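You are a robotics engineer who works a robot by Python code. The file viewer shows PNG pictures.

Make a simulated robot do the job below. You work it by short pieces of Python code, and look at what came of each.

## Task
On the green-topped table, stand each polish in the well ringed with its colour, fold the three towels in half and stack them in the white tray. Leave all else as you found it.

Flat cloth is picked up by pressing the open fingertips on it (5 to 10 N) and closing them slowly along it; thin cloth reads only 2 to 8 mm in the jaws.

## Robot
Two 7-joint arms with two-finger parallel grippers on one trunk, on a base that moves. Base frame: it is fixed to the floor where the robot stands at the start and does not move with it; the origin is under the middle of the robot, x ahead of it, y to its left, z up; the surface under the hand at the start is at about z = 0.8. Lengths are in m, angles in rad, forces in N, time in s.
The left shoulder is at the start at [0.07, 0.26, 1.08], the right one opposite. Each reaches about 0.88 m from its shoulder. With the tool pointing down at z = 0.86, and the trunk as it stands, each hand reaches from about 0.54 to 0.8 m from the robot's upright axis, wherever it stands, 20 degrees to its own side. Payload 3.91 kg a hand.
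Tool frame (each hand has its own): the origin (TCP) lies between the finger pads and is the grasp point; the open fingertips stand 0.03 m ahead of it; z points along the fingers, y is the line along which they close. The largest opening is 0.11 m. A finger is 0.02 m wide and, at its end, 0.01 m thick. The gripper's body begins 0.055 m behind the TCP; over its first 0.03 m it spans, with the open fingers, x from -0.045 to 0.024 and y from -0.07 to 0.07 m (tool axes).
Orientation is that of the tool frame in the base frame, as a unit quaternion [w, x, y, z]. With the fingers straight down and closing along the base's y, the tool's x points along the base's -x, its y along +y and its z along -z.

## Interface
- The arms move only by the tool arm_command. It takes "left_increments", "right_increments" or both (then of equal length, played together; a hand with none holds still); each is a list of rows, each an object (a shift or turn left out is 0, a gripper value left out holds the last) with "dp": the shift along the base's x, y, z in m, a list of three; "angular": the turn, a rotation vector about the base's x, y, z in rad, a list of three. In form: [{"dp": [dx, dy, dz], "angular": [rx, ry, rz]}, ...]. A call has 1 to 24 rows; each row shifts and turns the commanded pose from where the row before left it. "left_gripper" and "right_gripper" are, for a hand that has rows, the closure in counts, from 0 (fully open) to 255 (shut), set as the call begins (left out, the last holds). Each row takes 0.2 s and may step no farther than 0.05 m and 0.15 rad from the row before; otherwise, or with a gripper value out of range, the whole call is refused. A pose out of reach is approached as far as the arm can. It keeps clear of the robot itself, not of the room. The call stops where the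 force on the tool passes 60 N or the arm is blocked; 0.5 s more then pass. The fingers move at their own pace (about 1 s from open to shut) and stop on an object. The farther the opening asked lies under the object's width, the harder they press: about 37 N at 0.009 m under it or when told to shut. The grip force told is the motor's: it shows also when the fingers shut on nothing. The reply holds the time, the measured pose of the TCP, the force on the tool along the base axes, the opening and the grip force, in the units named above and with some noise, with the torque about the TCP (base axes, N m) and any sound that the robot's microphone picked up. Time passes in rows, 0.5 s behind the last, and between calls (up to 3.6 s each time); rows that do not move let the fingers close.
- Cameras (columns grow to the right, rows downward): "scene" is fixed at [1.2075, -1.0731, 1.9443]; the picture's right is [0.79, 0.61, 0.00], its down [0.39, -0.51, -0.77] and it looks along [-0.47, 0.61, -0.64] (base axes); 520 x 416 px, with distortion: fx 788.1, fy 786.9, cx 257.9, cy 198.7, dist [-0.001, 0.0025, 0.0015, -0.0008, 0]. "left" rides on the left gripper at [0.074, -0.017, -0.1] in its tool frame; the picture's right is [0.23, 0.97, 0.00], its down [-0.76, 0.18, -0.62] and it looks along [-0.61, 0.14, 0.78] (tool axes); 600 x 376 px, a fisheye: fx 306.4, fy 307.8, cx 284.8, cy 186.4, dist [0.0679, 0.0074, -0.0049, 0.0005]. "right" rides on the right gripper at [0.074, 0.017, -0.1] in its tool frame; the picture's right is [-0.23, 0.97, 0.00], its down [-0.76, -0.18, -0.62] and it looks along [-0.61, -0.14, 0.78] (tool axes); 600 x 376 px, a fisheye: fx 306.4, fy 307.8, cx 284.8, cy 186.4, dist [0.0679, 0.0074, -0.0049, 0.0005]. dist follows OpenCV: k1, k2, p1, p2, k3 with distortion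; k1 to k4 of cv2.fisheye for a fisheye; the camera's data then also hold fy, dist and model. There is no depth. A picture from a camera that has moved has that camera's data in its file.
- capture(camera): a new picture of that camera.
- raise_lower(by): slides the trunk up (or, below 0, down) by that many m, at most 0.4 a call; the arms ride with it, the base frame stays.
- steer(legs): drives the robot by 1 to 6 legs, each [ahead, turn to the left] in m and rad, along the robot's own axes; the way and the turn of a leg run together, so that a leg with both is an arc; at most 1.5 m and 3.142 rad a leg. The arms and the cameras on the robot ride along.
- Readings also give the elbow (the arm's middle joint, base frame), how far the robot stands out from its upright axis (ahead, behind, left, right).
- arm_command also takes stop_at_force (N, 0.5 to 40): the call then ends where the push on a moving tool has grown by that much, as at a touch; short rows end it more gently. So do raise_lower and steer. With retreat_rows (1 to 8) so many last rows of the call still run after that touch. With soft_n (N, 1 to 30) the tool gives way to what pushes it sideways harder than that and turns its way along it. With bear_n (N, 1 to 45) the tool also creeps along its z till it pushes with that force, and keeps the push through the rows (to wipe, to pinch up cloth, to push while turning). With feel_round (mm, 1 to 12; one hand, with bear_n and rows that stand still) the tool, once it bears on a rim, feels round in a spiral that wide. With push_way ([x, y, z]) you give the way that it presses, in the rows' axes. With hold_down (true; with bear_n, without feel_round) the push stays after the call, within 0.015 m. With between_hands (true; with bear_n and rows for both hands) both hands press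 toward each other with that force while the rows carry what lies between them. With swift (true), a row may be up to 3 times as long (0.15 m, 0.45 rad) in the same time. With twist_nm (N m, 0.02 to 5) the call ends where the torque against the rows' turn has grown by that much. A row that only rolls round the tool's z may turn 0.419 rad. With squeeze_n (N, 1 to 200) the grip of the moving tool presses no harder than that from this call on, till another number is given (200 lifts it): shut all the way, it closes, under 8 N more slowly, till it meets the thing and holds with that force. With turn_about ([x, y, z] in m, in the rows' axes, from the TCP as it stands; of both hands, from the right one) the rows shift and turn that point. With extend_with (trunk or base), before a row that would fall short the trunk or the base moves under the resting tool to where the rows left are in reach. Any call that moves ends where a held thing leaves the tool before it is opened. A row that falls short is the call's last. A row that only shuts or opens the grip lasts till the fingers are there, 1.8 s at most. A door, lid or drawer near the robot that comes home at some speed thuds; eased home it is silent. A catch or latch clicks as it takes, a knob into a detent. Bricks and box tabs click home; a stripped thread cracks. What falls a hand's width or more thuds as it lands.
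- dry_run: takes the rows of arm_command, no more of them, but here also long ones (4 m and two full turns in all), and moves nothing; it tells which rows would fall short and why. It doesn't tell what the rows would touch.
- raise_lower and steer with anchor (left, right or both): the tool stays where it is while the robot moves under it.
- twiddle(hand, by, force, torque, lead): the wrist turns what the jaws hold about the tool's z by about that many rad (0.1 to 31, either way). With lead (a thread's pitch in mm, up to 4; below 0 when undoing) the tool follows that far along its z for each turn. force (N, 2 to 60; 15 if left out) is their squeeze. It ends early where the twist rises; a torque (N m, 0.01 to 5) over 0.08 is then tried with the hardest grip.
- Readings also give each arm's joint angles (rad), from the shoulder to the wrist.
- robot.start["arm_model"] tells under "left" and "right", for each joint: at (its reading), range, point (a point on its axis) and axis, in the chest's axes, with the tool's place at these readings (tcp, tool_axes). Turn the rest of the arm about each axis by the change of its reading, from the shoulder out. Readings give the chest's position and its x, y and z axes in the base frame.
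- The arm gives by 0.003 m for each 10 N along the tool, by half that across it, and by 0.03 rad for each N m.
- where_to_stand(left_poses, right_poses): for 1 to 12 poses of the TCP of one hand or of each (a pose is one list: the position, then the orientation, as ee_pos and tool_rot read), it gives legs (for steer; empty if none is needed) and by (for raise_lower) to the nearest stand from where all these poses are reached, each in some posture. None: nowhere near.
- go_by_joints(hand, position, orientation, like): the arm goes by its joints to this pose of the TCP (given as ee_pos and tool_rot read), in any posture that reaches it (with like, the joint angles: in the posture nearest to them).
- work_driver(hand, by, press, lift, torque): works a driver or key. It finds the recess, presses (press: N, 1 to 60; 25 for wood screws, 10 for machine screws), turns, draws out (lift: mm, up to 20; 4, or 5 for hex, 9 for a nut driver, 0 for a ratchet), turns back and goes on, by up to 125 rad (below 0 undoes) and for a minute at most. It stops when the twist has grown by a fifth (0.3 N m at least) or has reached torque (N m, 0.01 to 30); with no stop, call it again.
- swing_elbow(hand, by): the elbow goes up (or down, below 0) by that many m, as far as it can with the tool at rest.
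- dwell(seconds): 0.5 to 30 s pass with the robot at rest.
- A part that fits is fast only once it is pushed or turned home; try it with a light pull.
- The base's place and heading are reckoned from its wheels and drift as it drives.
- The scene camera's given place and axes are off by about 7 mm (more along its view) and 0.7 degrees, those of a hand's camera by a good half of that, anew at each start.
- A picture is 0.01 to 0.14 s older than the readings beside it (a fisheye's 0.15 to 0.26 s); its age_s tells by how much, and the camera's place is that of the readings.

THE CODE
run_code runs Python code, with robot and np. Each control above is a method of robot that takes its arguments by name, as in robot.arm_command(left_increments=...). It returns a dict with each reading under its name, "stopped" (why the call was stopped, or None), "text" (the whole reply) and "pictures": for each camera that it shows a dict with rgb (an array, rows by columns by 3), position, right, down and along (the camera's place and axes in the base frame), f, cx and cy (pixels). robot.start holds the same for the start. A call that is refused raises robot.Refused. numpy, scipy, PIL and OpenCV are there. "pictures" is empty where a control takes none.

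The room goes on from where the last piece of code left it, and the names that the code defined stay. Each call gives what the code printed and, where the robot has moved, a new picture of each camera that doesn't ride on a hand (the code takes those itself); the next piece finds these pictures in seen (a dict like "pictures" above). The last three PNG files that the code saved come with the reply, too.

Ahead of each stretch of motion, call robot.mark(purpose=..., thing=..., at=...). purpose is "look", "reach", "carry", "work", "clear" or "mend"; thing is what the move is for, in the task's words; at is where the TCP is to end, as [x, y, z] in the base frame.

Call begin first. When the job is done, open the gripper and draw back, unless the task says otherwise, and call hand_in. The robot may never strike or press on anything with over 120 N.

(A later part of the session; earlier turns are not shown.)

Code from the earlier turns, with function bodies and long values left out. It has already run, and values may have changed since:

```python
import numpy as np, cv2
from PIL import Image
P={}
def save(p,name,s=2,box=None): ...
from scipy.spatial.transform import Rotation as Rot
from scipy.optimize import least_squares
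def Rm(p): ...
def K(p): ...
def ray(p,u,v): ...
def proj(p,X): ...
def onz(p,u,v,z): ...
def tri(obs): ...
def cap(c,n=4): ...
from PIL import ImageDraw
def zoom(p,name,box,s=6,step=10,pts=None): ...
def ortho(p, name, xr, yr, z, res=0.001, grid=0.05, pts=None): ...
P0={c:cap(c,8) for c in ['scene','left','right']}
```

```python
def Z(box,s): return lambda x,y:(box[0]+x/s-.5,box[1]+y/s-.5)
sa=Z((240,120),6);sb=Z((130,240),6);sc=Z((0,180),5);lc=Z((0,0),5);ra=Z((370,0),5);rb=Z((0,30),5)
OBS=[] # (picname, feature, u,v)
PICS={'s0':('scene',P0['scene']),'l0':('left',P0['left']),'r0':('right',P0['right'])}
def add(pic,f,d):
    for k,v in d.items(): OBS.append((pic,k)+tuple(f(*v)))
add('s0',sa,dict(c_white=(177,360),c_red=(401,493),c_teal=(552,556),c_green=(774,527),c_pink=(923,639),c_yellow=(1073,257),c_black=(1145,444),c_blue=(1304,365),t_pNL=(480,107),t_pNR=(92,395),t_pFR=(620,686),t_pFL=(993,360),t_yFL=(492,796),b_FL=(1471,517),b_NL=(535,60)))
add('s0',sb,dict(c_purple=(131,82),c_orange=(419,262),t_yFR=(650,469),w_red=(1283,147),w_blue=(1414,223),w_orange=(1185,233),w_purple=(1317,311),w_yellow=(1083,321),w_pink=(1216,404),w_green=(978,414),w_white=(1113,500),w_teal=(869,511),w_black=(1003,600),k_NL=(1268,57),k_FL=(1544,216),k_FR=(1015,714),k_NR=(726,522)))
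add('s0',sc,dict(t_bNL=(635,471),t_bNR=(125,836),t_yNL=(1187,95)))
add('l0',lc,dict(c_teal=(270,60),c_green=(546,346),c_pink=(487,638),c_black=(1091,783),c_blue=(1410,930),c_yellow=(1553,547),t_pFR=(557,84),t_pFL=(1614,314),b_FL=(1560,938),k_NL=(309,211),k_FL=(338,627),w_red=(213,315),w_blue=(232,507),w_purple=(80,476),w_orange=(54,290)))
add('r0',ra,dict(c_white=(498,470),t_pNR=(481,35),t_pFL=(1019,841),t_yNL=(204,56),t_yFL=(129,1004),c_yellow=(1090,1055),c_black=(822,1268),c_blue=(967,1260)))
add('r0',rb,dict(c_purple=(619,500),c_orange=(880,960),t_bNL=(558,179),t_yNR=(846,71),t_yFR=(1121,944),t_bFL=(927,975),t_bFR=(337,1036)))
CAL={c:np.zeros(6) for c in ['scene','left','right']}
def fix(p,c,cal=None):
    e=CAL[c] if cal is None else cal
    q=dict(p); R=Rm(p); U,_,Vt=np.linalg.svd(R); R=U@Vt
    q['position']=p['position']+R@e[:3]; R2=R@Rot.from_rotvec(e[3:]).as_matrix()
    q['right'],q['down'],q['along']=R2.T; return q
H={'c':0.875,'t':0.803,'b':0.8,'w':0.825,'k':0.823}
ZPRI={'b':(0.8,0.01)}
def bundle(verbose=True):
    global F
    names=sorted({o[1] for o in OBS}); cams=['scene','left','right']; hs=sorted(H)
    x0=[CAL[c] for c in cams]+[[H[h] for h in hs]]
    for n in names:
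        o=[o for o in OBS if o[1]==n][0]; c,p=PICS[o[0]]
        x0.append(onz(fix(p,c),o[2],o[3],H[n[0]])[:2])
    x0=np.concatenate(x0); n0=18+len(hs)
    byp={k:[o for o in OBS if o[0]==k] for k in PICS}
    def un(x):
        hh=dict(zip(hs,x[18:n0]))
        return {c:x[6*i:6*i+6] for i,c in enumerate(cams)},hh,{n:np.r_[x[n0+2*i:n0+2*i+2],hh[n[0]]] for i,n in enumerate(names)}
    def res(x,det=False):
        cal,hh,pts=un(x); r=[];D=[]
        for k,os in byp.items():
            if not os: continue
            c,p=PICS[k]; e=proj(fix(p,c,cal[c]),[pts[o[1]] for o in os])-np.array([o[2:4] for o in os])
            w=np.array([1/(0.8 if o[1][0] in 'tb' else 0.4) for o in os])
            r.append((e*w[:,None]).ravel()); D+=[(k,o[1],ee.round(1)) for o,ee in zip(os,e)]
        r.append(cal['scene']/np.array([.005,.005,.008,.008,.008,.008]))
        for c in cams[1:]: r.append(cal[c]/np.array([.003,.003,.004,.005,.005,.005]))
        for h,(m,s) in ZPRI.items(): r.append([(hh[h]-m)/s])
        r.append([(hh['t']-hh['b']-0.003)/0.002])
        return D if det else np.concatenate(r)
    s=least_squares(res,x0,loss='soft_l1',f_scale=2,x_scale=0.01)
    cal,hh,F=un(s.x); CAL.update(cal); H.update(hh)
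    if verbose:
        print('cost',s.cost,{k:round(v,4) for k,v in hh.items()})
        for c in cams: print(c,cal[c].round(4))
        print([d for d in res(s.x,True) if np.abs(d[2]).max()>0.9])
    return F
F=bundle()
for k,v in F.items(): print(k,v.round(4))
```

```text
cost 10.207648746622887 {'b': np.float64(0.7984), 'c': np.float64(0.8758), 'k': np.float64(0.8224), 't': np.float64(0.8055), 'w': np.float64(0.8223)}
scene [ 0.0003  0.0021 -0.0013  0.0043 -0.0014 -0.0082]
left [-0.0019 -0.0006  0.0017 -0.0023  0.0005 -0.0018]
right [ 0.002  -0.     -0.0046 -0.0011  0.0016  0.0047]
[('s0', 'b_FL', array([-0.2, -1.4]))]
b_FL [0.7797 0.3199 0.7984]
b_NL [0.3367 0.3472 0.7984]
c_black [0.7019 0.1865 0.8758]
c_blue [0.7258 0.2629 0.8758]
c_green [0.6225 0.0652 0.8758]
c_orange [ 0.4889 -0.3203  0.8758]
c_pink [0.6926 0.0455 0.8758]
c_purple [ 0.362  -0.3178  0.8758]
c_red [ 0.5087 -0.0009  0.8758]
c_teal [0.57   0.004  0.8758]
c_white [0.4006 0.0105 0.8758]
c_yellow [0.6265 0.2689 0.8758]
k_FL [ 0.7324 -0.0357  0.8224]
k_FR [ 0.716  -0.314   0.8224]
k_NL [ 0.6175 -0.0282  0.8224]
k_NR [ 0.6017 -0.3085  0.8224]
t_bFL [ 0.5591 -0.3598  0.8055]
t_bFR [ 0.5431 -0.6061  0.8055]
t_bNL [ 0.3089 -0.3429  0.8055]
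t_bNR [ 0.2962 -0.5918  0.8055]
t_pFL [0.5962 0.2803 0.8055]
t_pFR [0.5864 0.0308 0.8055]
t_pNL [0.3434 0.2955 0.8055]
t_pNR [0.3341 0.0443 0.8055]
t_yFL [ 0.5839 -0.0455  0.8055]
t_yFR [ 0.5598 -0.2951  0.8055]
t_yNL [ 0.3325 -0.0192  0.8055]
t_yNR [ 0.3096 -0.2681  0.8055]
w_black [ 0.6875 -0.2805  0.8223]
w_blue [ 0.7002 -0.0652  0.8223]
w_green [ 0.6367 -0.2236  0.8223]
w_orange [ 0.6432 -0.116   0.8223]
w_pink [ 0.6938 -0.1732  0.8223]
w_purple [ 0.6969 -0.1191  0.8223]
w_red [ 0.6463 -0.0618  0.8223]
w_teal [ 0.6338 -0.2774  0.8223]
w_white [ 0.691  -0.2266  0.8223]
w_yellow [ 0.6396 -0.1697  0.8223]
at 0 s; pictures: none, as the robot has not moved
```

```python
S=fix(P0['scene'],'scene');Lc=fix(P0['left'],'left');Rc=fix(P0['right'],'right')
ortho(S,'a.png',(0.25,0.85),(-0.72,0.40),0.803,0.0008)
ortho(Rc,'b.png',(0.25,0.85),(-0.72,0.40),0.803,0.0008)
# tray: rim corner near-left (1152,712) and floor corner (1172,825) in scene c.png
for z in [0.84,0.85,0.86,0.87]:
    print(z,[onz(S,*sc(*q),z).round(3) for q in [(1152,705),(1495,935),(575,1178)]],onz(Rc,*rb(236,1160),z).round(3))
print([onz(S,*sc(*q),0.803).round(3) for q in [(1172,818),(1432,1000),(1487,1030),(1250,1178),(750,1178)]],[onz(Rc,*rb(*q),0.80).round(3) for q in [(288,1068),(1012,995)]])
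print('table',[onz(S,*sc(*q),0.8).round(3) for q in [(0,905),(0,940),(270,1178),(1280,25),(1600,925),(1340,1178)]])
# bottle dims
for nm,p,X,w in [('body',S,np.r_[F['c_pink'][:2],0.82],80/6),('cap',S,np.r_[F['c_pink'][:2],0.86],48/6),('well in',S,F['w_white'],104/6),('well out',S,F['w_white'],146/6),('body',Lc,np.r_[F['c_yellow'][:2],0.825],125/5),('cap',Lc,F['c_yellow'],78/5)]:
    print(nm,w/p['f']*np.linalg.norm(X-p['position']))
for z in np.arange(0.8,0.88,0.01): print(round(z,2),((proj(S,np.r_[F['c_pink'][:2],z])[0]+.5-[240,120])*6).round())
```

```text
0.84 [array([ 0.572, -0.333,  0.84 ]), array([ 0.734, -0.34 ,  0.84 ]), array([ 0.554, -0.608,  0.84 ])] [ 0.566 -0.664  0.84 ]
0.85 [array([ 0.578, -0.339,  0.85 ]), array([ 0.738, -0.347,  0.85 ]), array([ 0.56 , -0.613,  0.85 ])] [ 0.555 -0.645  0.85 ]
0.86 [array([ 0.584, -0.346,  0.86 ]), array([ 0.742, -0.354,  0.86 ]), array([ 0.566, -0.617,  0.86 ])] [ 0.545 -0.627  0.86 ]
0.87 [array([ 0.59 , -0.353,  0.87 ]), array([ 0.747, -0.36 ,  0.87 ]), array([ 0.572, -0.621,  0.87 ])] [ 0.535 -0.608  0.87 ]
[array([ 0.592, -0.346,  0.803]), array([ 0.717, -0.353,  0.803]), array([ 0.74 , -0.351,  0.803]), array([ 0.712, -0.451,  0.803]), array([ 0.579, -0.556,  0.803])] [array([ 0.56 , -0.655,  0.8  ]), array([ 0.578, -0.34 ,  0.8  ])]
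table [array([ 0.282, -0.638,  0.8  ]), array([ 0.294, -0.648,  0.8  ]), array([ 0.449, -0.655,  0.8  ]), array([0.33 , 0.053, 0.8  ]), array([ 0.744, -0.287,  0.8  ]), array([ 0.735, -0.431,  0.8  ])]
body 0.028228933974038646
cap 0.016666656795962784
well in 0.03295385096523612
well out 0.04626213693196609
body 0.028631392697470077
cap 0.015484387456575509
0.8 [897. 801.]
0.81 [900. 780.]
0.82 [904. 759.]
0.83 [907. 738.]
0.84 [910. 717.]
0.85 [913. 696.]
0.86 [917. 674.]
0.87 [920. 652.]
at 0 s; pictures: a.png, b.png
```

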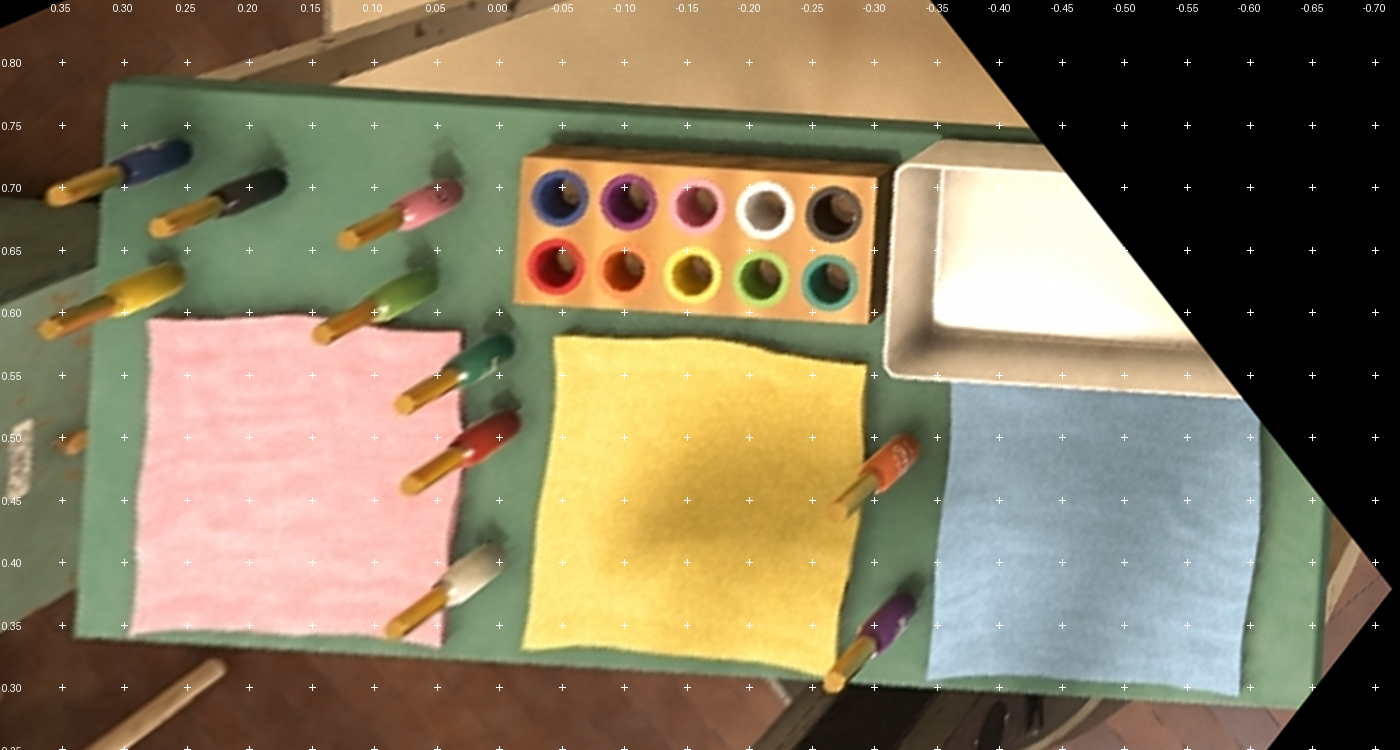

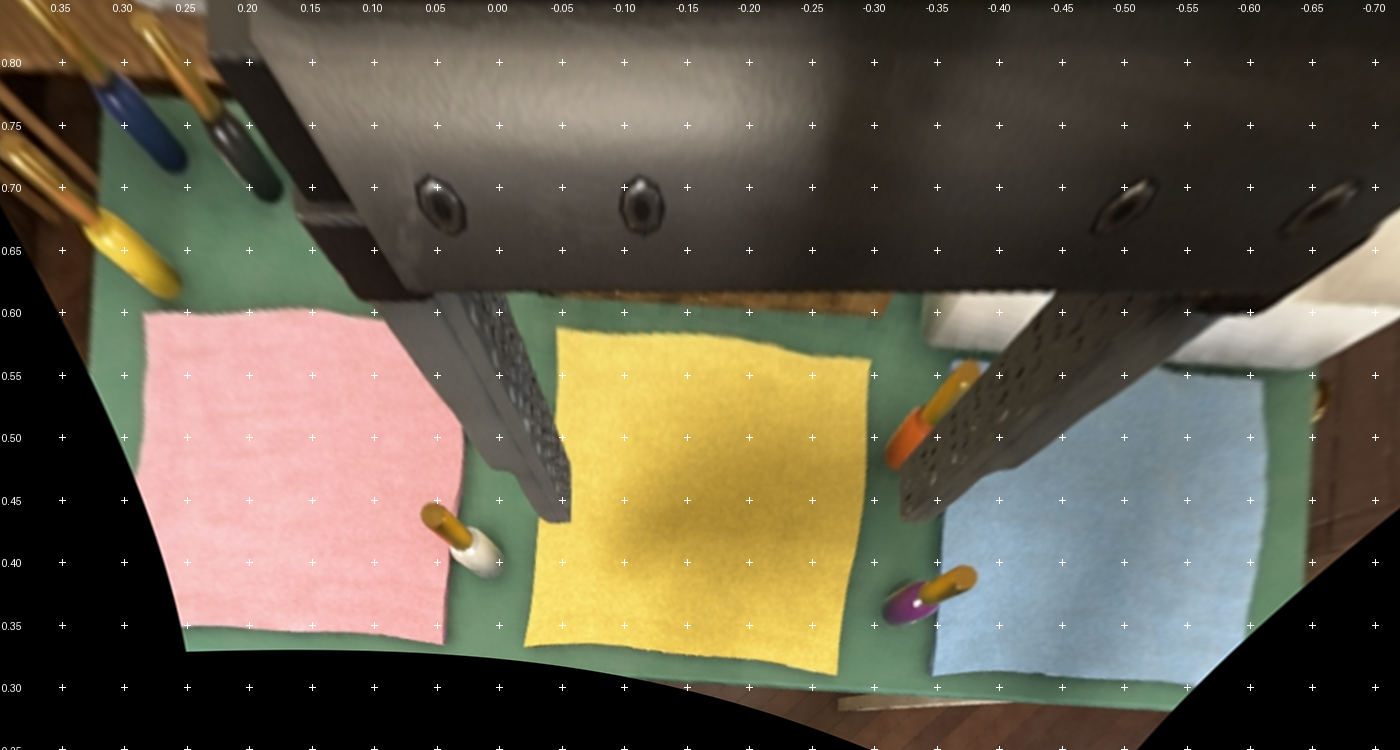

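```python
import time
ST=dict(robot.start)
def q2R(q): return Rot.from_quat([q[1],q[2],q[3],q[0]])
def R2q(R): q=R.as_quat(); return [float(q[3]),float(q[0]),float(q[1]),float(q[2])]
DOWN=q2R([0,0,1,0])
def ori(yaw=0,pitch=0,roll=0):
    # degrees; pitch>0: fingers point forward(+x of yawed frame); roll>0: fingers point to +y
    return Rot.from_euler('z',yaw,degrees=True)*Rot.from_euler('y',-pitch,degrees=True)*Rot.from_euler('x',roll,degrees=True)*DOWN
def pose(h): return np.array(ST[h+'_ee_pos']),q2R(ST[h+'_tool_rot'])
def dry(h,wps):
    p,R=pose(h); rows=[]
    for q,Q in wps:
        q=np.array(q,float); rows.append({'dp':(q-p).tolist(),'angular':(Q*R.inv()).as_rotvec().tolist()}); p,R=q,Q
    return robot.dry_run(**{h+'_increments':rows})
r=dry('right',[([0.362,-0.318,0.95],ori()),([0.362,-0.318,0.875],ori())]); print(r)
for h,ns in [('left',['blue','black','yellow','pink','green','teal','red','white']),('right',['purple','orange','white','red','teal'])]:
    for n in ns:
        c=F['c_'+n];w=F['w_'+n]
        r=dry(h,[([c[0],c[1],0.95],ori()),([c[0],c[1],0.875],ori()),([c[0],c[1],0.97],ori()),([w[0],w[1],0.97],ori()),([w[0],w[1],0.88],ori())])
        print(h,n,r['text'])
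```

```text
{'stopped': None, 'text': 'right hand would fall short: row 1, 2 (row 1: joint 4, 5, 7 at its end (1 is at the shoulder); short by 0.045 m and 0.0 rad; the last pose is in reach with the trunk moved by 0.1 m; with extend_with the robot looks for a place from which the rows are in reach)', 'right hand would fall short': 'row 1, 2 (row 1: joint 4, 5, 7 at its end (1 is at the shoulder); short by 0.045 m and 0.0 rad; the last pose is in reach with the trunk moved by 0.1 m; with extend_with the robot looks for a place from which the rows are in reach)', 'pictures': {}}
left blue left hand would fall short: row 1, 2, 3, 4, 5 (row 1: joint 3 at its end (1 is at the shoulder); short by 0.046 m and 0.0 rad; no clear posture reaches the last pose from here; it does with the base 0.1 m ahead and 0.0 to the left; it does with the tool turned by [0.0, -0.524, 0.0] rad about the base axes; with extend_with the robot looks for a place from which the rows are in reach)
left black left hand would fall short: row 1, 3, 4, 5 (row 1: joint 3 at its end (1 is at the shoulder); short by 0.011 m and 0.0 rad; no clear posture reaches the last pose from here; with extend_with the robot looks for a place from which the rows are in reach)
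left yellow left hand would fall short: row 4, 5 (row 4: joint 2, 3 at its end (1 is at the shoulder); short by 0.135 m and 0.0 rad; no clear posture reaches the last pose from here; it does with the base 0.45 m ahead and 0.0 to the left and the trunk moved by -0.3; it does with the tool turned by [-0.367, -0.367, 0.0] rad about the base axes; with extend_with the robot looks for a place from which the rows are in reach)
left pink left hand would fall short: row 1, 2, 3, 4, 5 (row 1: joint 3 at its end (1 is at the shoulder); short by 0.04 m and 0.0 rad; no clear posture reaches the last pose from here; with extend_with the robot looks for a place from which the rows are in reach)
left green left hand would fall short: row 4, 5 (row 4: joint 2, 3, 7 at its end (1 is at the shoulder); short by 0.178 m and 0.0 rad; no clear posture reaches the last pose from here; with extend_with the robot looks for a place from which the rows are in reach)
left teal left hand would fall short: row 4, 5 (row 4: joint 2, 7 at its end (1 is at the shoulder); short by 0.208 m and 0.0 rad; no clear posture reaches the last pose from here; with extend_with the robot looks for a place from which the rows are in reach)
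left red left hand would fall short: row 1, 2, 3, 4, 5 (row 1: joint 5, 7 at its end (1 is at the shoulder); short by 0.031 m and 0.0 rad; another posture of the arm reaches the last pose; with extend_with the robot looks for a place from which the rows are in reach)
left white left hand would fall short: row 1, 2, 3, 4, 5 (row 1: joint 5, 7 at its end (1 is at the shoulder); short by 0.16 m and 0.0 rad; no clear posture reaches the last pose from here; with extend_with the robot looks for a place from which the rows are in reach)
right purple right hand would fall short: row 1, 2, 3, 4, 5 (row 1: joint 4, 5, 7 at its end (1 is at the shoulder); short by 0.045 m and 0.0 rad; another posture of the arm reaches the last pose; with extend_with the robot looks for a place from which the rows are in reach)
right orange right hand would fall short: row 1, 2, 3, 4, 5 (row 1: joint 7 at its end (1 is at the shoulder); short by 0.146 m and 0.0 rad; another posture of the arm reaches the last pose; with extend_with the robot looks for a place from which the rows are in reach)
right white right hand would fall short: row 4, 5 (row 4: joint 3, 7 at its end (1 is at the shoulder); short by 0.199 m and 0.0 rad; another posture of the arm reaches the last pose; with extend_with the robot looks for a place from which the rows are in reach)
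right red right hand would fall short: row 4, 5 (row 4: joint 3, 7 at its end (1 is at the shoulder); short by 0.068 m and 0.0 rad; another posture of the arm reaches the last pose; with extend_with the robot looks for a place from which the rows are in reach)
right teal right hand would fall short: row 4, 5 (row 4: joint 3, 7 at its end (1 is at the shoulder); short by 0.241 m and 0.0 rad; another posture of the arm reaches the last pose; with extend_with the robot looks for a place from which the rows are in reach)
at 0 s; pictures: scene
```

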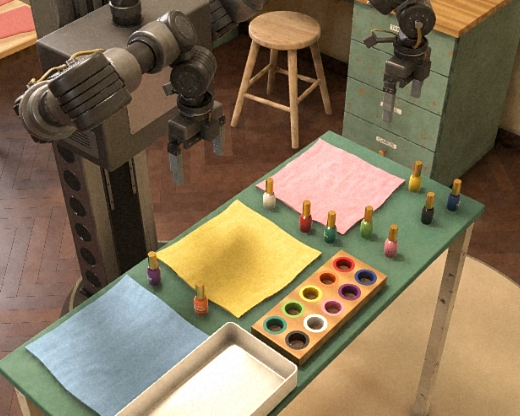

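```python
AM=robot.start['arm_model']
def rod(a,t):
    Kx=np.array([[0,-a[2],a[1]],[a[2],0,-a[0]],[-a[1],a[0],0]]); return np.eye(3)+np.sin(t)*Kx+(1-np.cos(t))*Kx@Kx
MD={}
for h in AM:
    m=AM[h]; ax=np.array(m['axis']); ax/=np.linalg.norm(ax,axis=1)[:,None]
    T=np.array(m['tool_axes']).T; U,_,Vt=np.linalg.svd(T)
    MD[h]=dict(at=np.array(m['at']),rng=np.array(m['range']),pt=np.array(m['point']),ax=ax,tcp=np.array(m['tcp']),T=U@Vt)
def chest(): return np.array(ST['chest position']),np.array(ST['chest axes']).T
def fk(h,q,ch=None,full=False):
    m=MD[h]; c,C=chest() if ch is None else ch
    R=C.copy();t=c.copy();ps=[];as_=[]
    for i in range(7):
        ps.append(R@m['pt'][i]+t);as_.append(R@m['ax'][i])
        Ri=rod(m['ax'][i],q[i]-m['at'][i]); t=t+R@(m['pt'][i]-Ri@m['pt'][i]); R=R@Ri
    p=R@m['tcp']+t; Rt=R@m['T']
    if not full: return p,Rt
    ps=np.array(ps);as_=np.array(as_)
    J=np.vstack([np.cross(as_,p-ps).T,as_.T]); return p,Rt,J,ps
for h in AM:
    print(fk(h,ST[h+'_joint angles']),ST[h+'_ee_pos'])
    p,Rt,J,ps=fk(h,np.zeros(7),full=True); print('zero',p.round(3),Rt.round(2)); print(ps.round(3)); print(J[3:].T.round(2))
```

```text
(array([0.58347331, 0.26368598, 1.04247065]), array([[-9.99998005e-01, -1.97529022e-03,  3.14910038e-04],
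       [-1.98554248e-03,  9.99639945e-01, -2.60376208e-02],
       [-2.63404795e-04, -2.60381942e-02, -9.99641872e-01]])) [0.5832, 0.2346, 1.0531]
zero [0.07  0.26  0.202] [[-1. -0. -0.]
 [-0.  1.  0.]
 [ 0.  0. -1.]]
[[0.07  0.188 1.08 ]
 [0.07  0.26  1.08 ]
 [0.07  0.26  0.966]
 [0.101 0.26  0.701]
 [0.07  0.26  0.469]
 [0.07  0.26  0.391]
 [0.07  0.26  0.337]]
[[-0. -1. -0.]
 [ 1.  0. -0.]
 [-0. -0.  1.]
 [ 0. -1. -0.]
 [ 1.  0.  0.]
 [ 0. -1. -0.]
 [-0. -0.  1.]]
(array([ 0.35058745, -0.12838149,  1.02059102]), array([[-9.99995815e-01, -2.60324106e-04,  2.88301654e-03],
       [-3.29574889e-04,  9.99714332e-01, -2.30882372e-02],
       [-2.87622253e-03, -2.30890908e-02, -9.99710234e-01]])) [0.3503, -0.157, 1.0195]
zero [ 0.07  -0.26   0.202] [[-1. -0.  0.]
 [-0.  1. -0.]
 [-0. -0. -1.]]
[[ 0.07  -0.188  1.08 ]
 [ 0.07  -0.26   1.08 ]
 [ 0.07  -0.26   0.966]
 [ 0.101 -0.26   0.701]
 [ 0.07  -0.26   0.469]
 [ 0.07  -0.26   0.392]
 [ 0.07  -0.26   0.337]]
[[-0. -1. -0.]
 [-1. -0.  0.]
 [-0. -0. -1.]
 [ 0. -1.  0.]
 [-1. -0. -0.]
 [ 0. -1.  0.]
 [ 0. -0. -1.]]
at 0 s; pictures: none, as the robot has not moved
```

```python
c0,C0=chest(); U,_,Vt=np.linalg.svd(C0); C0=U@Vt
for h in MD:
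    m=MD[h]
    if 'clean' not in m:
        m['pt']=m['pt']@C0.T+c0-[0,0,1.0795]; m['tcp']=C0@m['tcp']+c0-[0,0,1.0795]; m['ax']=m['ax']@C0.T; m['T']=C0@m['T']; m['clean']=1
    print(fk(h,ST[h+'_joint angles'])[0],ST[h+'_ee_pos'])
def rv(R):
    v=np.array([R[2,1]-R[1,2],R[0,2]-R[2,0],R[1,0]-R[0,1]])/2; s=np.linalg.norm(v); c=(np.trace(R)-1)/2
    return v*(np.arctan2(s,c)/s) if s>1e-9 else v
def ik(h,p,R,q0,ch=None,it=60,ns=0.15):
    lo,hi=MD[h]['rng'].T; q=np.array(q0,float); R=R.as_matrix() if hasattr(R,'as_matrix') else R
    for k in range(it):
        pp,RR,J,ps=fk(h,q,ch,True); e=np.r_[np.array(p)-pp,0.3*rv(R@RR.T)]; J=J*np.array([1,1,1,.3,.3,.3])[:,None]
        n=np.linalg.norm(e); 
        if n>0.05: e=e*0.05/n
        g=np.exp(-(q-lo)/0.25)-np.exp(-(hi-q)/0.25)
        W=np.ones(7)
        for rep in range(3):
            Jw=J*W; Ji=Jw.T@np.linalg.inv(Jw@Jw.T+1e-4*np.eye(6))
            dq=Ji@e+((np.diag(W)-Ji@Jw)@g*ns if k<it-6 else 0)
            bad=((q+dq<lo)|(q+dq>hi))&(W>0)
            if not bad.any(): break
            W[bad]=0
        q=np.clip(q+dq,lo,hi)
    pp,RR=fk(h,q,ch); err=np.linalg.norm(np.r_[np.array(p)-pp,0.3*rv(R@RR.T)])
    return q,err,float(np.min(np.minimum(q-lo,hi-q)))
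def chest_at(x=0,y=0,th=0,dz=0,lean=0.0276):
    Cz=Rot.from_euler('z',th,degrees=True).as_matrix()@Rot.from_euler('x',lean).as_matrix()
    return np.array([x,y,0])+Cz@np.array([0,0,1.083+dz]),Cz
rng=np.random.default_rng(0)
def allik(h,p,R,ch,n=12):
    lo,hi=MD[h]['rng'].T; out=[]
    for i in range(n):
        q,e,m=ik(h,p,R,rng.uniform(lo,hi),ch,80)
        if e<0.001 and not any(np.abs(q-o[0]).max()<0.5 for o in out): out.append((q,m,fk(h,q,ch,True)[3][3]))
    return sorted(out,key=lambda o:-o[1])
np.set_printoptions(precision=3,suppress=True,linewidth=170)
t=time.time()
for dz in [0,0.15,0.3]:
  for p in [[0.35,-0.3,0.83],[0.5,-0.05,0.83],[0.65,-0.25,0.88]]:
    print(dz,p)
    for o in allik('right',p,ori(),chest_at(dz=dz),16): print('   ',o[0],round(o[1],2),o[2])
print(time.time()-t)
```

```text
[0.58337661 0.23460732 1.0527209 ] [0.5832, 0.2346, 1.0531]
[ 0.35049348 -0.15670658  1.02000506] [0.3503, -0.157, 1.0195]
0 [0.35, -0.3, 0.83]
0 [0.5, -0.05, 0.83]
0 [0.65, -0.25, 0.88]
    [ 1.934  0.211 -2.236  1.119 -1.213  0.552  2.456] 0.25 [ 0.428 -0.349  1.189]
0.15 [0.35, -0.3, 0.83]
0.15 [0.5, -0.05, 0.83]
    [ 1.423  0.012 -1.845  1.392 -1.301 -0.103  2.96 ] 0.04 [ 0.443 -0.267  1.162]
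    [ 1.734 -0.179 -2.454  1.513 -0.692  0.21  -3.001] 0.0 [ 0.438 -0.208  1.264]
0.15 [0.65, -0.25, 0.88]
    [ 1.611  0.217 -2.108  0.977 -1.161  0.301  2.384] 0.3 [ 0.446 -0.35   1.223]
    [ 1.635 -0.359  2.17   1.015  1.076  0.366 -2.3  ] 0.04 [ 0.434 -0.186  1.234]
    [ 0.768 -0.022 -0.118  1.211  0.098 -1.982  0.01 ] 0.03 [ 0.355 -0.276  0.975]
0.3 [0.35, -0.3, 0.83]
    [-0.162  0.026  0.01   1.907 -0.001 -1.745 -0.005] 0.26 [ 0.04  -0.298  0.997]
    [-0.12   0.183 -0.287  1.888  0.629 -1.765 -0.312] 0.24 [ 0.055 -0.348  0.999]
0.3 [0.5, -0.05, 0.83]
    [ 1.037 -0.06  -1.671  0.884 -1.192 -0.382  2.476] 0.27 [ 0.392 -0.239  1.183]
    [ 0.378 -0.209 -0.548  1.139  0.355 -1.584  0.227] 0.19 [ 0.23  -0.195  1.047]
0.3 [0.65, -0.25, 0.88]
    [ 0.722 -0.045 -0.087  0.808  0.104 -1.533 -0.009] 0.36 [ 0.343 -0.271  1.113]
    [ 1.28   0.01  -2.31   0.435 -0.943  0.464  2.266] 0.26 [ 0.427 -0.276  1.247]
    [ 1.269 -0.15   2.203  0.425  0.949  0.463 -2.091] 0.25 [ 0.425 -0.263  1.246]
2.3203604221343994
at 0 s; pictures: none, as the robot has not moved
```

```python
def RX(t):
    c,s=np.cos(t),np.sin(t);o=np.ones_like(t);z=0*t
    return np.stack([o,z,z,z,c,-s,z,s,c],-1).reshape(-1,3,3)
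def RY(t):
    c,s=np.cos(t),np.sin(t);o=np.ones_like(t);z=0*t
    return np.stack([c,z,s,z,o,z,-s,z,c],-1).reshape(-1,3,3)
def RZ(t):
    c,s=np.cos(t),np.sin(t);o=np.ones_like(t);z=0*t
    return np.stack([c,-s,z,s,c,z,z,z,o],-1).reshape(-1,3,3)
lo,hi=MD['left']['rng'].T
N=3000000
Q=rng.uniform(lo[:4],hi[:4],(N,4))
R3=RY(-Q[:,0])@RX(Q[:,1])@RZ(Q[:,2]); EL=R3@np.array([0.031,0,-0.379]); R4=R3@RY(-Q[:,3]); W5=EL+R4@np.array([-0.031,0,-0.232])
def reach(d):
    d4=np.einsum('nji,j->ni',R4,d); sg=np.sign(-d4[:,2]); c6=sg*np.hypot(d4[:,1],d4[:,2]); q6=np.arctan2(d4[:,0],c6); q5=np.arctan2(d4[:,1]*sg,-d4[:,2]*sg)
    v=np.stack([0*q5,np.sin(q5),-np.cos(q5)],1)*0.078
    T=W5+np.einsum('nij,nj->ni',R4,v)+0.189*d+[0.07,0.26,0]
    q=np.c_[Q,q5,q6]; m=np.minimum(q-lo[:6],hi[:6]-q).min(1); return T,q,m
def mp(T,m,sel,zrel):
    s=sel&(m>0)&(np.abs(T[:,2]-zrel)<0.012)
    G=np.zeros((36,56)); i=((0.95-T[s,0])/0.025).astype(int); j=((0.9-T[s,1])/0.025).astype(int); ok=(i>=0)&(i<36)&(j>=0)&(j<56)
    np.maximum.at(G,(i[ok],j[ok]),m[s][ok]); return G
def panel(G,txt):
    im=cv2.applyColorMap((np.clip(G/0.4,0,1)*255).astype(np.uint8),cv2.COLORMAP_VIRIDIS)[...,::-1].copy(); im[G==0]=0
    im=Image.fromarray(im).resize((56*6,36*6),Image.NEAREST); d=ImageDraw.Draw(im)
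    for x in [0.2,0.4,0.6,0.8]:
        for y in np.arange(-0.4,0.81,0.2):
            c,r=(0.9-y)*240,(0.95-x)*240; d.ellipse([c-1,r-1,c+1,r+1],fill='red' if abs(y)>0.01 else 'white')
    d.text((2,2),txt,fill='white'); return np.array(im)
rows=[]
for pit in [0,25,45]:
    T,q,m=reach(np.array([np.sin(np.radians(pit)),0,-np.cos(np.radians(pit))]))
    for fam,sel in [('A',(q[:,2]<-0.9)&(np.abs(q[:,5])<1.57)),('B',np.abs(q[:,2])<0.9)]:
        rows.append(np.hstack([panel(mp(T,m,sel,zr),f'pitch {pit} fam {fam} zrel {zr}') for zr in [-0.2,-0.3,-0.4,-0.5,-0.58]]))
Image.fromarray(np.vstack(rows)).save('a.png')
```

```text
at 0 s; pictures: a.png
```

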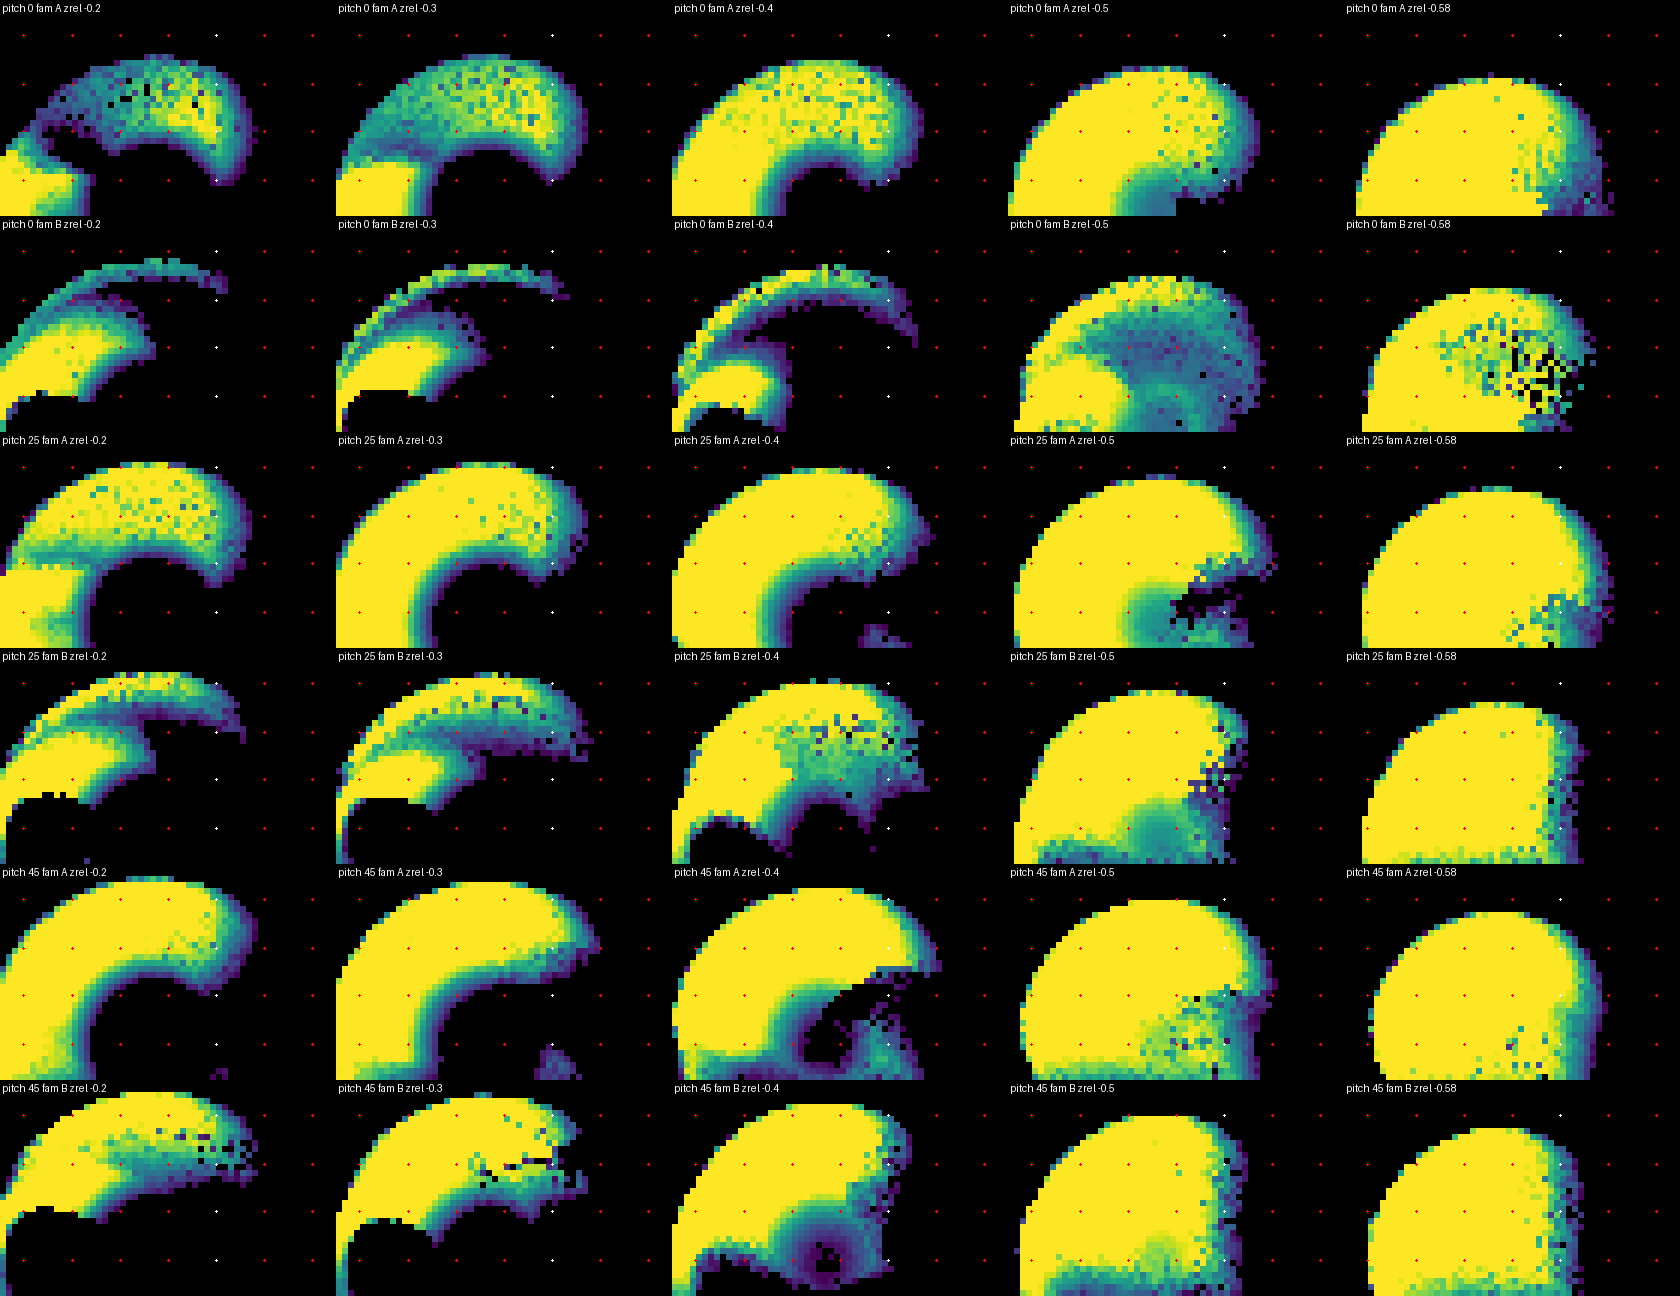

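```python
del Q,R3,EL,R4,W5,T,q,m
def oriT(az,tilt): return Rot.from_euler('z',az,degrees=True)*Rot.from_euler('y',-tilt,degrees=True)*Rot.from_euler('z',180,degrees=True)*DOWN
qA=np.array([1.8,0.3,-2.0,1.3,-1.1,0.3,0.0])
def marg(h,p,R,ch,q0=qA):
    q,e,m=ik(h,p,R,q0,ch,50); return (m if e<0.001 else -e),q
names=['purple','orange','white','red','teal','green','pink','yellow','black','blue']
def best(h,p,tilt,ch,azs):
    r=[(min(marg(h,[p[0],p[1],z],oriT(a,tilt),ch)[0] for z in (0.87,0.96)),a) for a in azs]; return max(r)
t=time.time()
for dz in [0,0.12]:
    ch=chest_at(dz=dz)
    for h,ns in [('right',names[:7]),('left',names[5:])]:
        sg=1 if h=='right' else -1
        for n in ns:
            s=''
            for tilt in [0,20,35,50]:
                a=best(h,F['c_'+n],tilt,ch,[sg*k for k in (0,30,60,90)] if tilt else [0]); b=best(h,F['w_'+n],tilt,ch,[sg*k for k in (0,30,60)] if tilt else [0])
                s+=' | t%d %5.2f(%3d) %5.2f(%3d)'%(tilt,*a,*b)
            print(dz,h[0],'%-7s'%n,s)
print(time.time()-t)
```

```text
0 r purple   | t0  0.02(  0) -0.02(  0) | t20  0.08( 90)  0.44( 30) | t35  0.14( 90)  0.61( 60) | t50  0.20( 90)  0.70( 30)
0 r orange   | t0  0.26(  0)  0.20(  0) | t20  0.36( 60)  0.51( 60) | t35  0.46( 90)  0.65( 60) | t50  0.62( 90)  0.71( 60)
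0 r white    | t0  0.25(  0) -0.01(  0) | t20  0.46( 90)  0.43( 60) | t35  0.36( 90)  0.59( 60) | t50  0.29( 90)  0.71( 30)
0 r red      | t0  0.25(  0)  0.07(  0) | t20  0.52( 90)  0.50( 60) | t35  0.69( 90)  0.65( 60) | t50  0.66( 90)  0.71( 60)
0 r teal     | t0  0.14(  0)  0.24(  0) | t20  0.45( 60)  0.44( 60) | t35  0.63( 60)  0.60( 60) | t50  0.70( 90)  0.71( 60)
0 r green    | t0 -0.05(  0)  0.25(  0) | t20  0.21( 60)  0.47( 60) | t35  0.42( 60)  0.63( 60) | t50  0.58( 60)  0.71( 60)
0 r pink     | t0 -0.07(  0) -0.01(  0) | t20  0.08( 60)  0.44( 60) | t35  0.36( 60)  0.60( 60) | t50  0.54( 60)  0.71( 30)
0 l green    | t0  0.32(  0) -0.10(  0) | t20  0.55(-60) -0.04(-30) | t35  0.67(-60)  0.13(-60) | t50  0.73(-60)  0.30(-60)
0 l pink     | t0 -0.02(  0) -0.11(  0) | t20  0.48(-30) -0.03(-60) | t35  0.63(-60)  0.16(-60) | t50  0.71(-30)  0.36(-60)
0 l yellow   | t0  0.25(  0) -0.07(  0) | t20  0.44(-60)  0.05(-60) | t35  0.62(-60)  0.30(-60) | t50  0.71(-60)  0.45(-60)
0 l black    | t0 -0.01(  0) -0.17(  0) | t20  0.46(-30) -0.11(-30) | t35  0.62(-30) -0.13(-60) | t50  0.72(-30) -0.00(-60)
0 l blue     | t0 -0.03(  0) -0.06(  0) | t20  0.44(-30)  0.20(-60) | t35  0.62(-30)  0.46(-60) | t50  0.71(-30)  0.62(-60)
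0.12 r purple   | t0  0.03(  0) -0.02(  0) | t20  0.09( 90)  0.50( 60) | t35  0.17( 90)  0.65( 30) | t50  0.26( 90)  0.69( 30)
0.12 r orange   | t0  0.31(  0)  0.32(  0) | t20  0.44( 90)  0.55( 60) | t35  0.58( 90)  0.65( 60) | t50  0.62( 90)  0.69( 30)
0.12 r white    | t0  0.21(  0)  0.19(  0) | t20  0.48( 90)  0.50( 60) | t35  0.39( 90)  0.65( 30) | t50  0.36( 90)  0.70( 30)
0.12 r red      | t0  0.24(  0)  0.15(  0) | t20  0.50( 90)  0.51( 60) | t35  0.64( 90)  0.65( 60) | t50  0.68( 90)  0.68( 30)
0.12 r teal     | t0  0.16(  0)  0.31(  0) | t20  0.45( 60)  0.52( 60) | t35  0.62( 60)  0.66( 30) | t50  0.70( 60)  0.68( 60)
0.12 r green    | t0 -0.05(  0)  0.32(  0) | t20  0.21( 60)  0.54( 60) | t35  0.41( 60)  0.65( 30) | t50  0.55( 60)  0.68( 60)
0.12 r pink     | t0 -0.07(  0)  0.04(  0) | t20  0.04( 60)  0.50( 60) | t35  0.33( 60)  0.65( 30) | t50  0.49( 60)  0.69( 30)
0.12 l green    | t0  0.37(  0) -0.10(  0) | t20  0.58(-60) -0.09(  0) | t35  0.66(-60)  0.09(-60) | t50  0.69(-60)  0.26(-60)
0.12 l pink     | t0 -0.01(  0) -0.12(  0) | t20  0.51(-30) -0.03(-60) | t35  0.66(-30)  0.08(-60) | t50  0.69(-30)  0.29(-60)
0.12 l yellow   | t0  0.32(  0) -0.07(  0) | t20  0.55(-60)  0.01(-60) | t35  0.68(-30)  0.27(-60) | t50  0.68(-60)  0.41(-60)
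0.12 l black    | t0  0.10(  0) -0.17(  0) | t20  0.54(-30) -0.15(-30) | t35  0.66(-30) -0.14(  0) | t50  0.70(-30) -0.09(-60)
0.12 l blue     | t0 -0.02(  0) -0.05(  0) | t20  0.53(-30)  0.16(-60) | t35  0.65(-30)  0.42(-60) | t50  0.70(-30)  0.57(-60)
9.176344394683838
at 0 s; pictures: none, as the robot has not moved
```

```python
def O(e):
    # e=(az,tilt,spin) deg ; spin 180 = camera on top
    return Rot.from_euler('z',e[0],degrees=True)*Rot.from_euler('y',-e[1],degrees=True)*Rot.from_euler('z',e[2],degrees=True)*DOWN
EU={'left':np.array([0,0,0.]),'right':np.array([0,0,0.])}
def cnt(w): return int(round(np.clip(255*(1-w/0.11),0,255)))
def dense(pts,blend):
    pts=[np.array(p,float) for p in pts]; out=[pts[0]]
    for i in range(1,len(pts)-1):
        a,b,c=pts[i-1],pts[i],pts[i+1]; bl=blend[i-1] if hasattr(blend,'__len__') else blend
        la=max(np.linalg.norm((b-a)[:3]),1e-6); lc=max(np.linalg.norm((c-b)[:3]),1e-6)
        s=b+(a-b)*min(bl/la,0.5 if i>1 else 0.9); e=b+(c-b)*min(bl/lc,0.5 if i<len(pts)-2 else 0.9)
        out+=list(np.linspace(out[-1],s,30)[1:]); out+=[(1-t)**2*s+2*t*(1-t)*b+t*t*e for t in np.linspace(0,1,30)[1:]]
    out+=list(np.linspace(out[-1],pts[-1],30)[1:]); return np.array(out)
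def plan(h,wps,blend=0.04,v=0.04,w=0.125,n=None,start=None):
    p,R=pose(h); s0=np.r_[p,EU[h]] if start is None else start
    D=dense([s0]+[np.r_[a,b] for a,b in wps],blend)
    Rs=[O(d[3:]) for d in D]
    ds=np.array([max(np.linalg.norm(D[i+1,:3]-D[i,:3])/v,(Rs[i+1]*Rs[i].inv()).magnitude()/w)+1e-9 for i in range(len(D)-1)])
    s=np.r_[0,np.cumsum(ds)]; L=s[-1]
    if n is None: n=int(np.ceil(L+1.3))
    wt=np.ones(n)
    if n>2: wt[0]=0.5; wt[-1]=0.4
    if n>5: wt[1]=0.9; wt[-2]=0.8
    u=np.cumsum(wt)/wt.sum()*L
    return np.stack([np.interp(u,s,D[:,k]) for k in range(6)],1)
def rows_of(h,Pn):
    p,R=pose(h); rows=[]
    for d in Pn:
        Q=O(d[3:]); rows.append({'dp':(d[:3]-p).tolist(),'angular':(Q*R.inv()).as_rotvec().tolist()}); p,R=d[:3],Q
    return rows
LOG=[]
def upd(r,show=True):
    for k,v in r.items():
        if k not in('pictures','text'): ST[k]=v
    LOG.append(r.get('text'))
    if show:
        for h in ['left','right']:
            if show is True or h in show:
                print(h[0],'p',ST[h+'_ee_pos'],'F',ST[h+'_contact_force'],'w',ST[h+'_grip_width'],'gf',ST[h+'_gripper_force'],'q',np.round(ST[h+'_joint angles'],2),'aerr %.3f'%(pose(h)[1]*O(EU[h]).inv()).magnitude())
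        known=set(robot.start)|{'pictures'}
        ex={k:v for k,v in r.items() if k not in known}
        print('t',ST['t'],'stopped',r.get('stopped'),ex if ex else '')
    return r
def run(plans,grip={},show=True,check=True,**kw):
    a={h+'_increments':rows_of(h,Pn) for h,Pn in plans.items()}
    if check:
        d=robot.dry_run(**a)
        if 'short' in d['text'] and 'would fall short' in d['text']: raise RuntimeError(d['text'])
    for h,g in grip.items(): a[h+'_gripper']=cnt(g)
    r=robot.arm_command(**a,**kw)
    for h,Pn in plans.items(): EU[h]=Pn[-1][3:].copy()
    return upd(r,list(plans) if show else False)
def move(h,wps,grip=None,blend=0.04,v=0.04,w=0.125,n=None,**kw):
    return run({h:plan(h,wps,blend,v,w,n)},{} if grip is None else {h:grip},**kw)
def still(hs,grip={},n=1,**kw):
    a={h+'_increments':[{'dp':[0,0,0]}]*n for h in hs}
    for h,g in grip.items(): a[h+'_gripper']=cnt(g)
    return upd(robot.arm_command(**a,**kw),list(hs))
def dryw(h,wps): return dry(h,[(p,O(e)) for p,e in wps])['text']
def gp(xy,e,zc):
    # TCP so that the mid-pad point lies on the bottle's axis at height zc
    return np.r_[xy[0],xy[1],zc]-0.013*O(e).apply([0,0,1])
def seq(h,items):
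    w=[]
    for n,t,a1,a2,sp in items:
        e1=(a1,t,sp);e2=(a2,t,sp)
        w+=[(gp(F['c_'+n],e1,0.93),e1),(gp(F['c_'+n],e1,0.862),e1),(gp(F['c_'+n],e1,0.96),e1),(gp(F['w_'+n],e2,0.96),e2),(gp(F['w_'+n],e2,0.866),e2),(gp(F['w_'+n],e2,0.92),e2)]
    return w
for a in [100,120,140]:
    for t in [20,30]:
        e=(a,t,-180); print(a,t,marg('right',gp(F['c_purple'],e,0.862),O(e),chest()),dryw('right',seq('right',[('purple',t,a,40,-180),('orange',t,70,40,-180)])))
for t in [40,45,50,55]:
    for a in [45,60,75]:
        e=(a,t,-180); print('black R',t,a,marg('right',gp(F['c_black'],e,0.862),O(e),chest())[0], ' L well',marg('left',gp(F['w_black'],(-a,t,-180),0.9),O((-a,t,-180)),chest())[0])
```

```text
100 20 (0.12277162897309202, array([ 2.085,  1.085, -2.032,  2.39 , -1.106,  0.303, -1.982])) every row is in reach
100 30 (0.19001333573272206, array([ 1.986,  1.206, -1.955,  2.323, -1.056,  0.397, -2.113])) every row is in reach
120 20 (0.197944744327597, array([ 2.094,  1.004, -2.075,  2.315, -1.123,  0.409, -2.338])) every row is in reach
120 30 (0.2942290292166967, array([ 2.022,  1.078, -2.04 ,  2.219, -1.094,  0.541, -2.458])) every row is in reach
140 20 (0.2545166551726332, array([ 2.112,  0.9  , -2.133,  2.259, -1.14 ,  0.484, -2.676])) every row is in reach
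140 30 (0.20899789720482076, array([ 2.069,  0.921, -2.153,  2.14 , -1.12 ,  0.644, -2.793])) every row is in reach
black R 40 45 -0.01515968382146736  L well -0.1173386699245265
black R 40 60 -0.006774414580412998  L well -0.07846669321256944
black R 40 75 -0.017569352351571955  L well -0.04092721620761443
black R 45 45 0.05963394678720607  L well -0.01171060282249673
black R 45 60 0.06374434680937352  L well -0.0036450162243103395
black R 45 75 -0.0024420023815698248  L well -0.04967366033374457
black R 50 45 0.13517131196901594  L well 0.043372922383686785
black R 50 60 0.14672400803793234  L well 0.06591594654047
black R 50 75 0.061213683458871126  L well 0.0018579367911200628
black R 55 45 0.19142174155901312  L well 0.10399099401087863
black R 55 60 0.2088306485500891  L well 0.1318042690147671
black R 55 75 0.1320699649690178  L well 0.06564794645707095
at 0 s; pictures: scene
```

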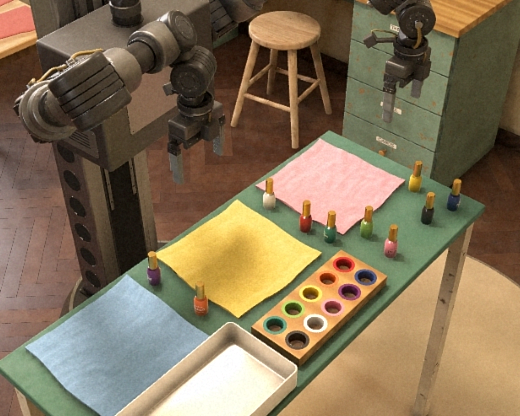

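```python
EU['left']=np.array([-10,0,10.]); EU['right']=np.array([115,0,-115.])
for a1,a2,t in [(-10,-55,35),(-10,-45,35),(-10,-55,40)]:
    e=(a1,t,-180); p0=pose('left')[0]; p1=gp(F['c_yellow'],e,0.93)
    pre=[((p0+p1)/2,(a1,t/2,-85))]
    print(a1,a2,t,dryw('left',pre+seq('left',[('yellow',t,a1,a2,-180),('blue',t,-20,-50,-180)])))
print(dryw('right',seq('right',[('purple',30,115,40,-180),('orange',30,70,40,-180),('black',50,52,15,-180)])))
```

```text
-10 -55 35 every row is in reach
-10 -45 35 every row is in reach
-10 -55 40 every row is in reach
every row is in reach
at 0 s; pictures: scene
```

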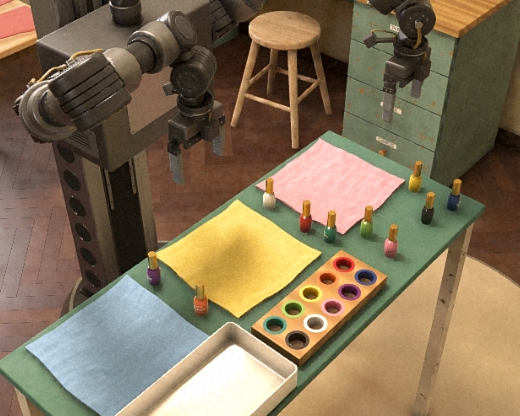

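```python
e=(-10,35,-180); p0=pose('left')[0]; p1=gp(F['c_yellow'],e,0.925)
robot.mark(purpose='reach',thing='yellow polish',at=gp(F['c_yellow'],e,0.862).tolist())
Pn=plan('left',[((p0+p1)/2+[0,0,0.01],(-10,10,-100)),(p1,e)],blend=0.05,w=0.2)
print(len(Pn))
r=run({'left':Pn},{'left':0.04},swift=True)
print({k:ST[k] for k in ['chest position','chest axes','robot x, y, heading']})
def overlay(p,c,name,s=2.5,box=(0,0,600,376),extra=None):
    q=fix(p,c); im=Image.fromarray(p['rgb']).crop(box); im=im.resize((int(im.width*s),int(im.height*s)),Image.BICUBIC); d=ImageDraw.Draw(im)
    a=np.linspace(0,2*np.pi,17)
    def dots(X,col='cyan'):
        for u,v in proj(q,X):
            x=(u-box[0]+.5)*s;y=(v-box[1]+.5)*s; d.ellipse([x-1,y-1,x+1,y+1],fill=col)
    for k,X in F.items():
        if (X-q['position'])@q['along']<0.02: continue
        r_={'c':0.008,'w':0.023}.get(k[0],0)
        dots(X+r_*np.c_[np.cos(a),np.sin(a),0*a]); dots(X)
    if extra is not None: dots(extra,'red')
    im.save(name)
def tips(h,w=None):
    p,R=pose(h); w=ST[h+'_grip_width'] if w is None else w
    return p+R.apply([[x,y,z] for x in(-.01,.01) for y in(-w/2,w/2) for z in (0.03,0.015,0)])
pl=cap('left'); PICS['l1']=('left',pl); overlay(pl,'left','a.png',extra=tips('left'))
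```

```text
19
l p [0.6184, 0.2719, 0.9332] F [-0.2, -0.2, -0.1] w 0.0403 gf 0.0 q [ 2.1   0.76 -2.19  1.91 -0.83 -0.2  -0.65] aerr 0.004
t 5.0 stopped None {"left joints allow a turn about the tool's z of": [2.443, -3.665]}
{'chest position': [-0.0, -0.0297, 1.0833], 'chest axes': [[1.0, 0.0, 0.0], [0.0, 0.9996, 0.0273], [0.0, -0.0273, 0.9996]], 'robot x, y, heading': [-0.0018, -0.0022, -0.002]}
at 5 s; pictures: scene, a.png
```

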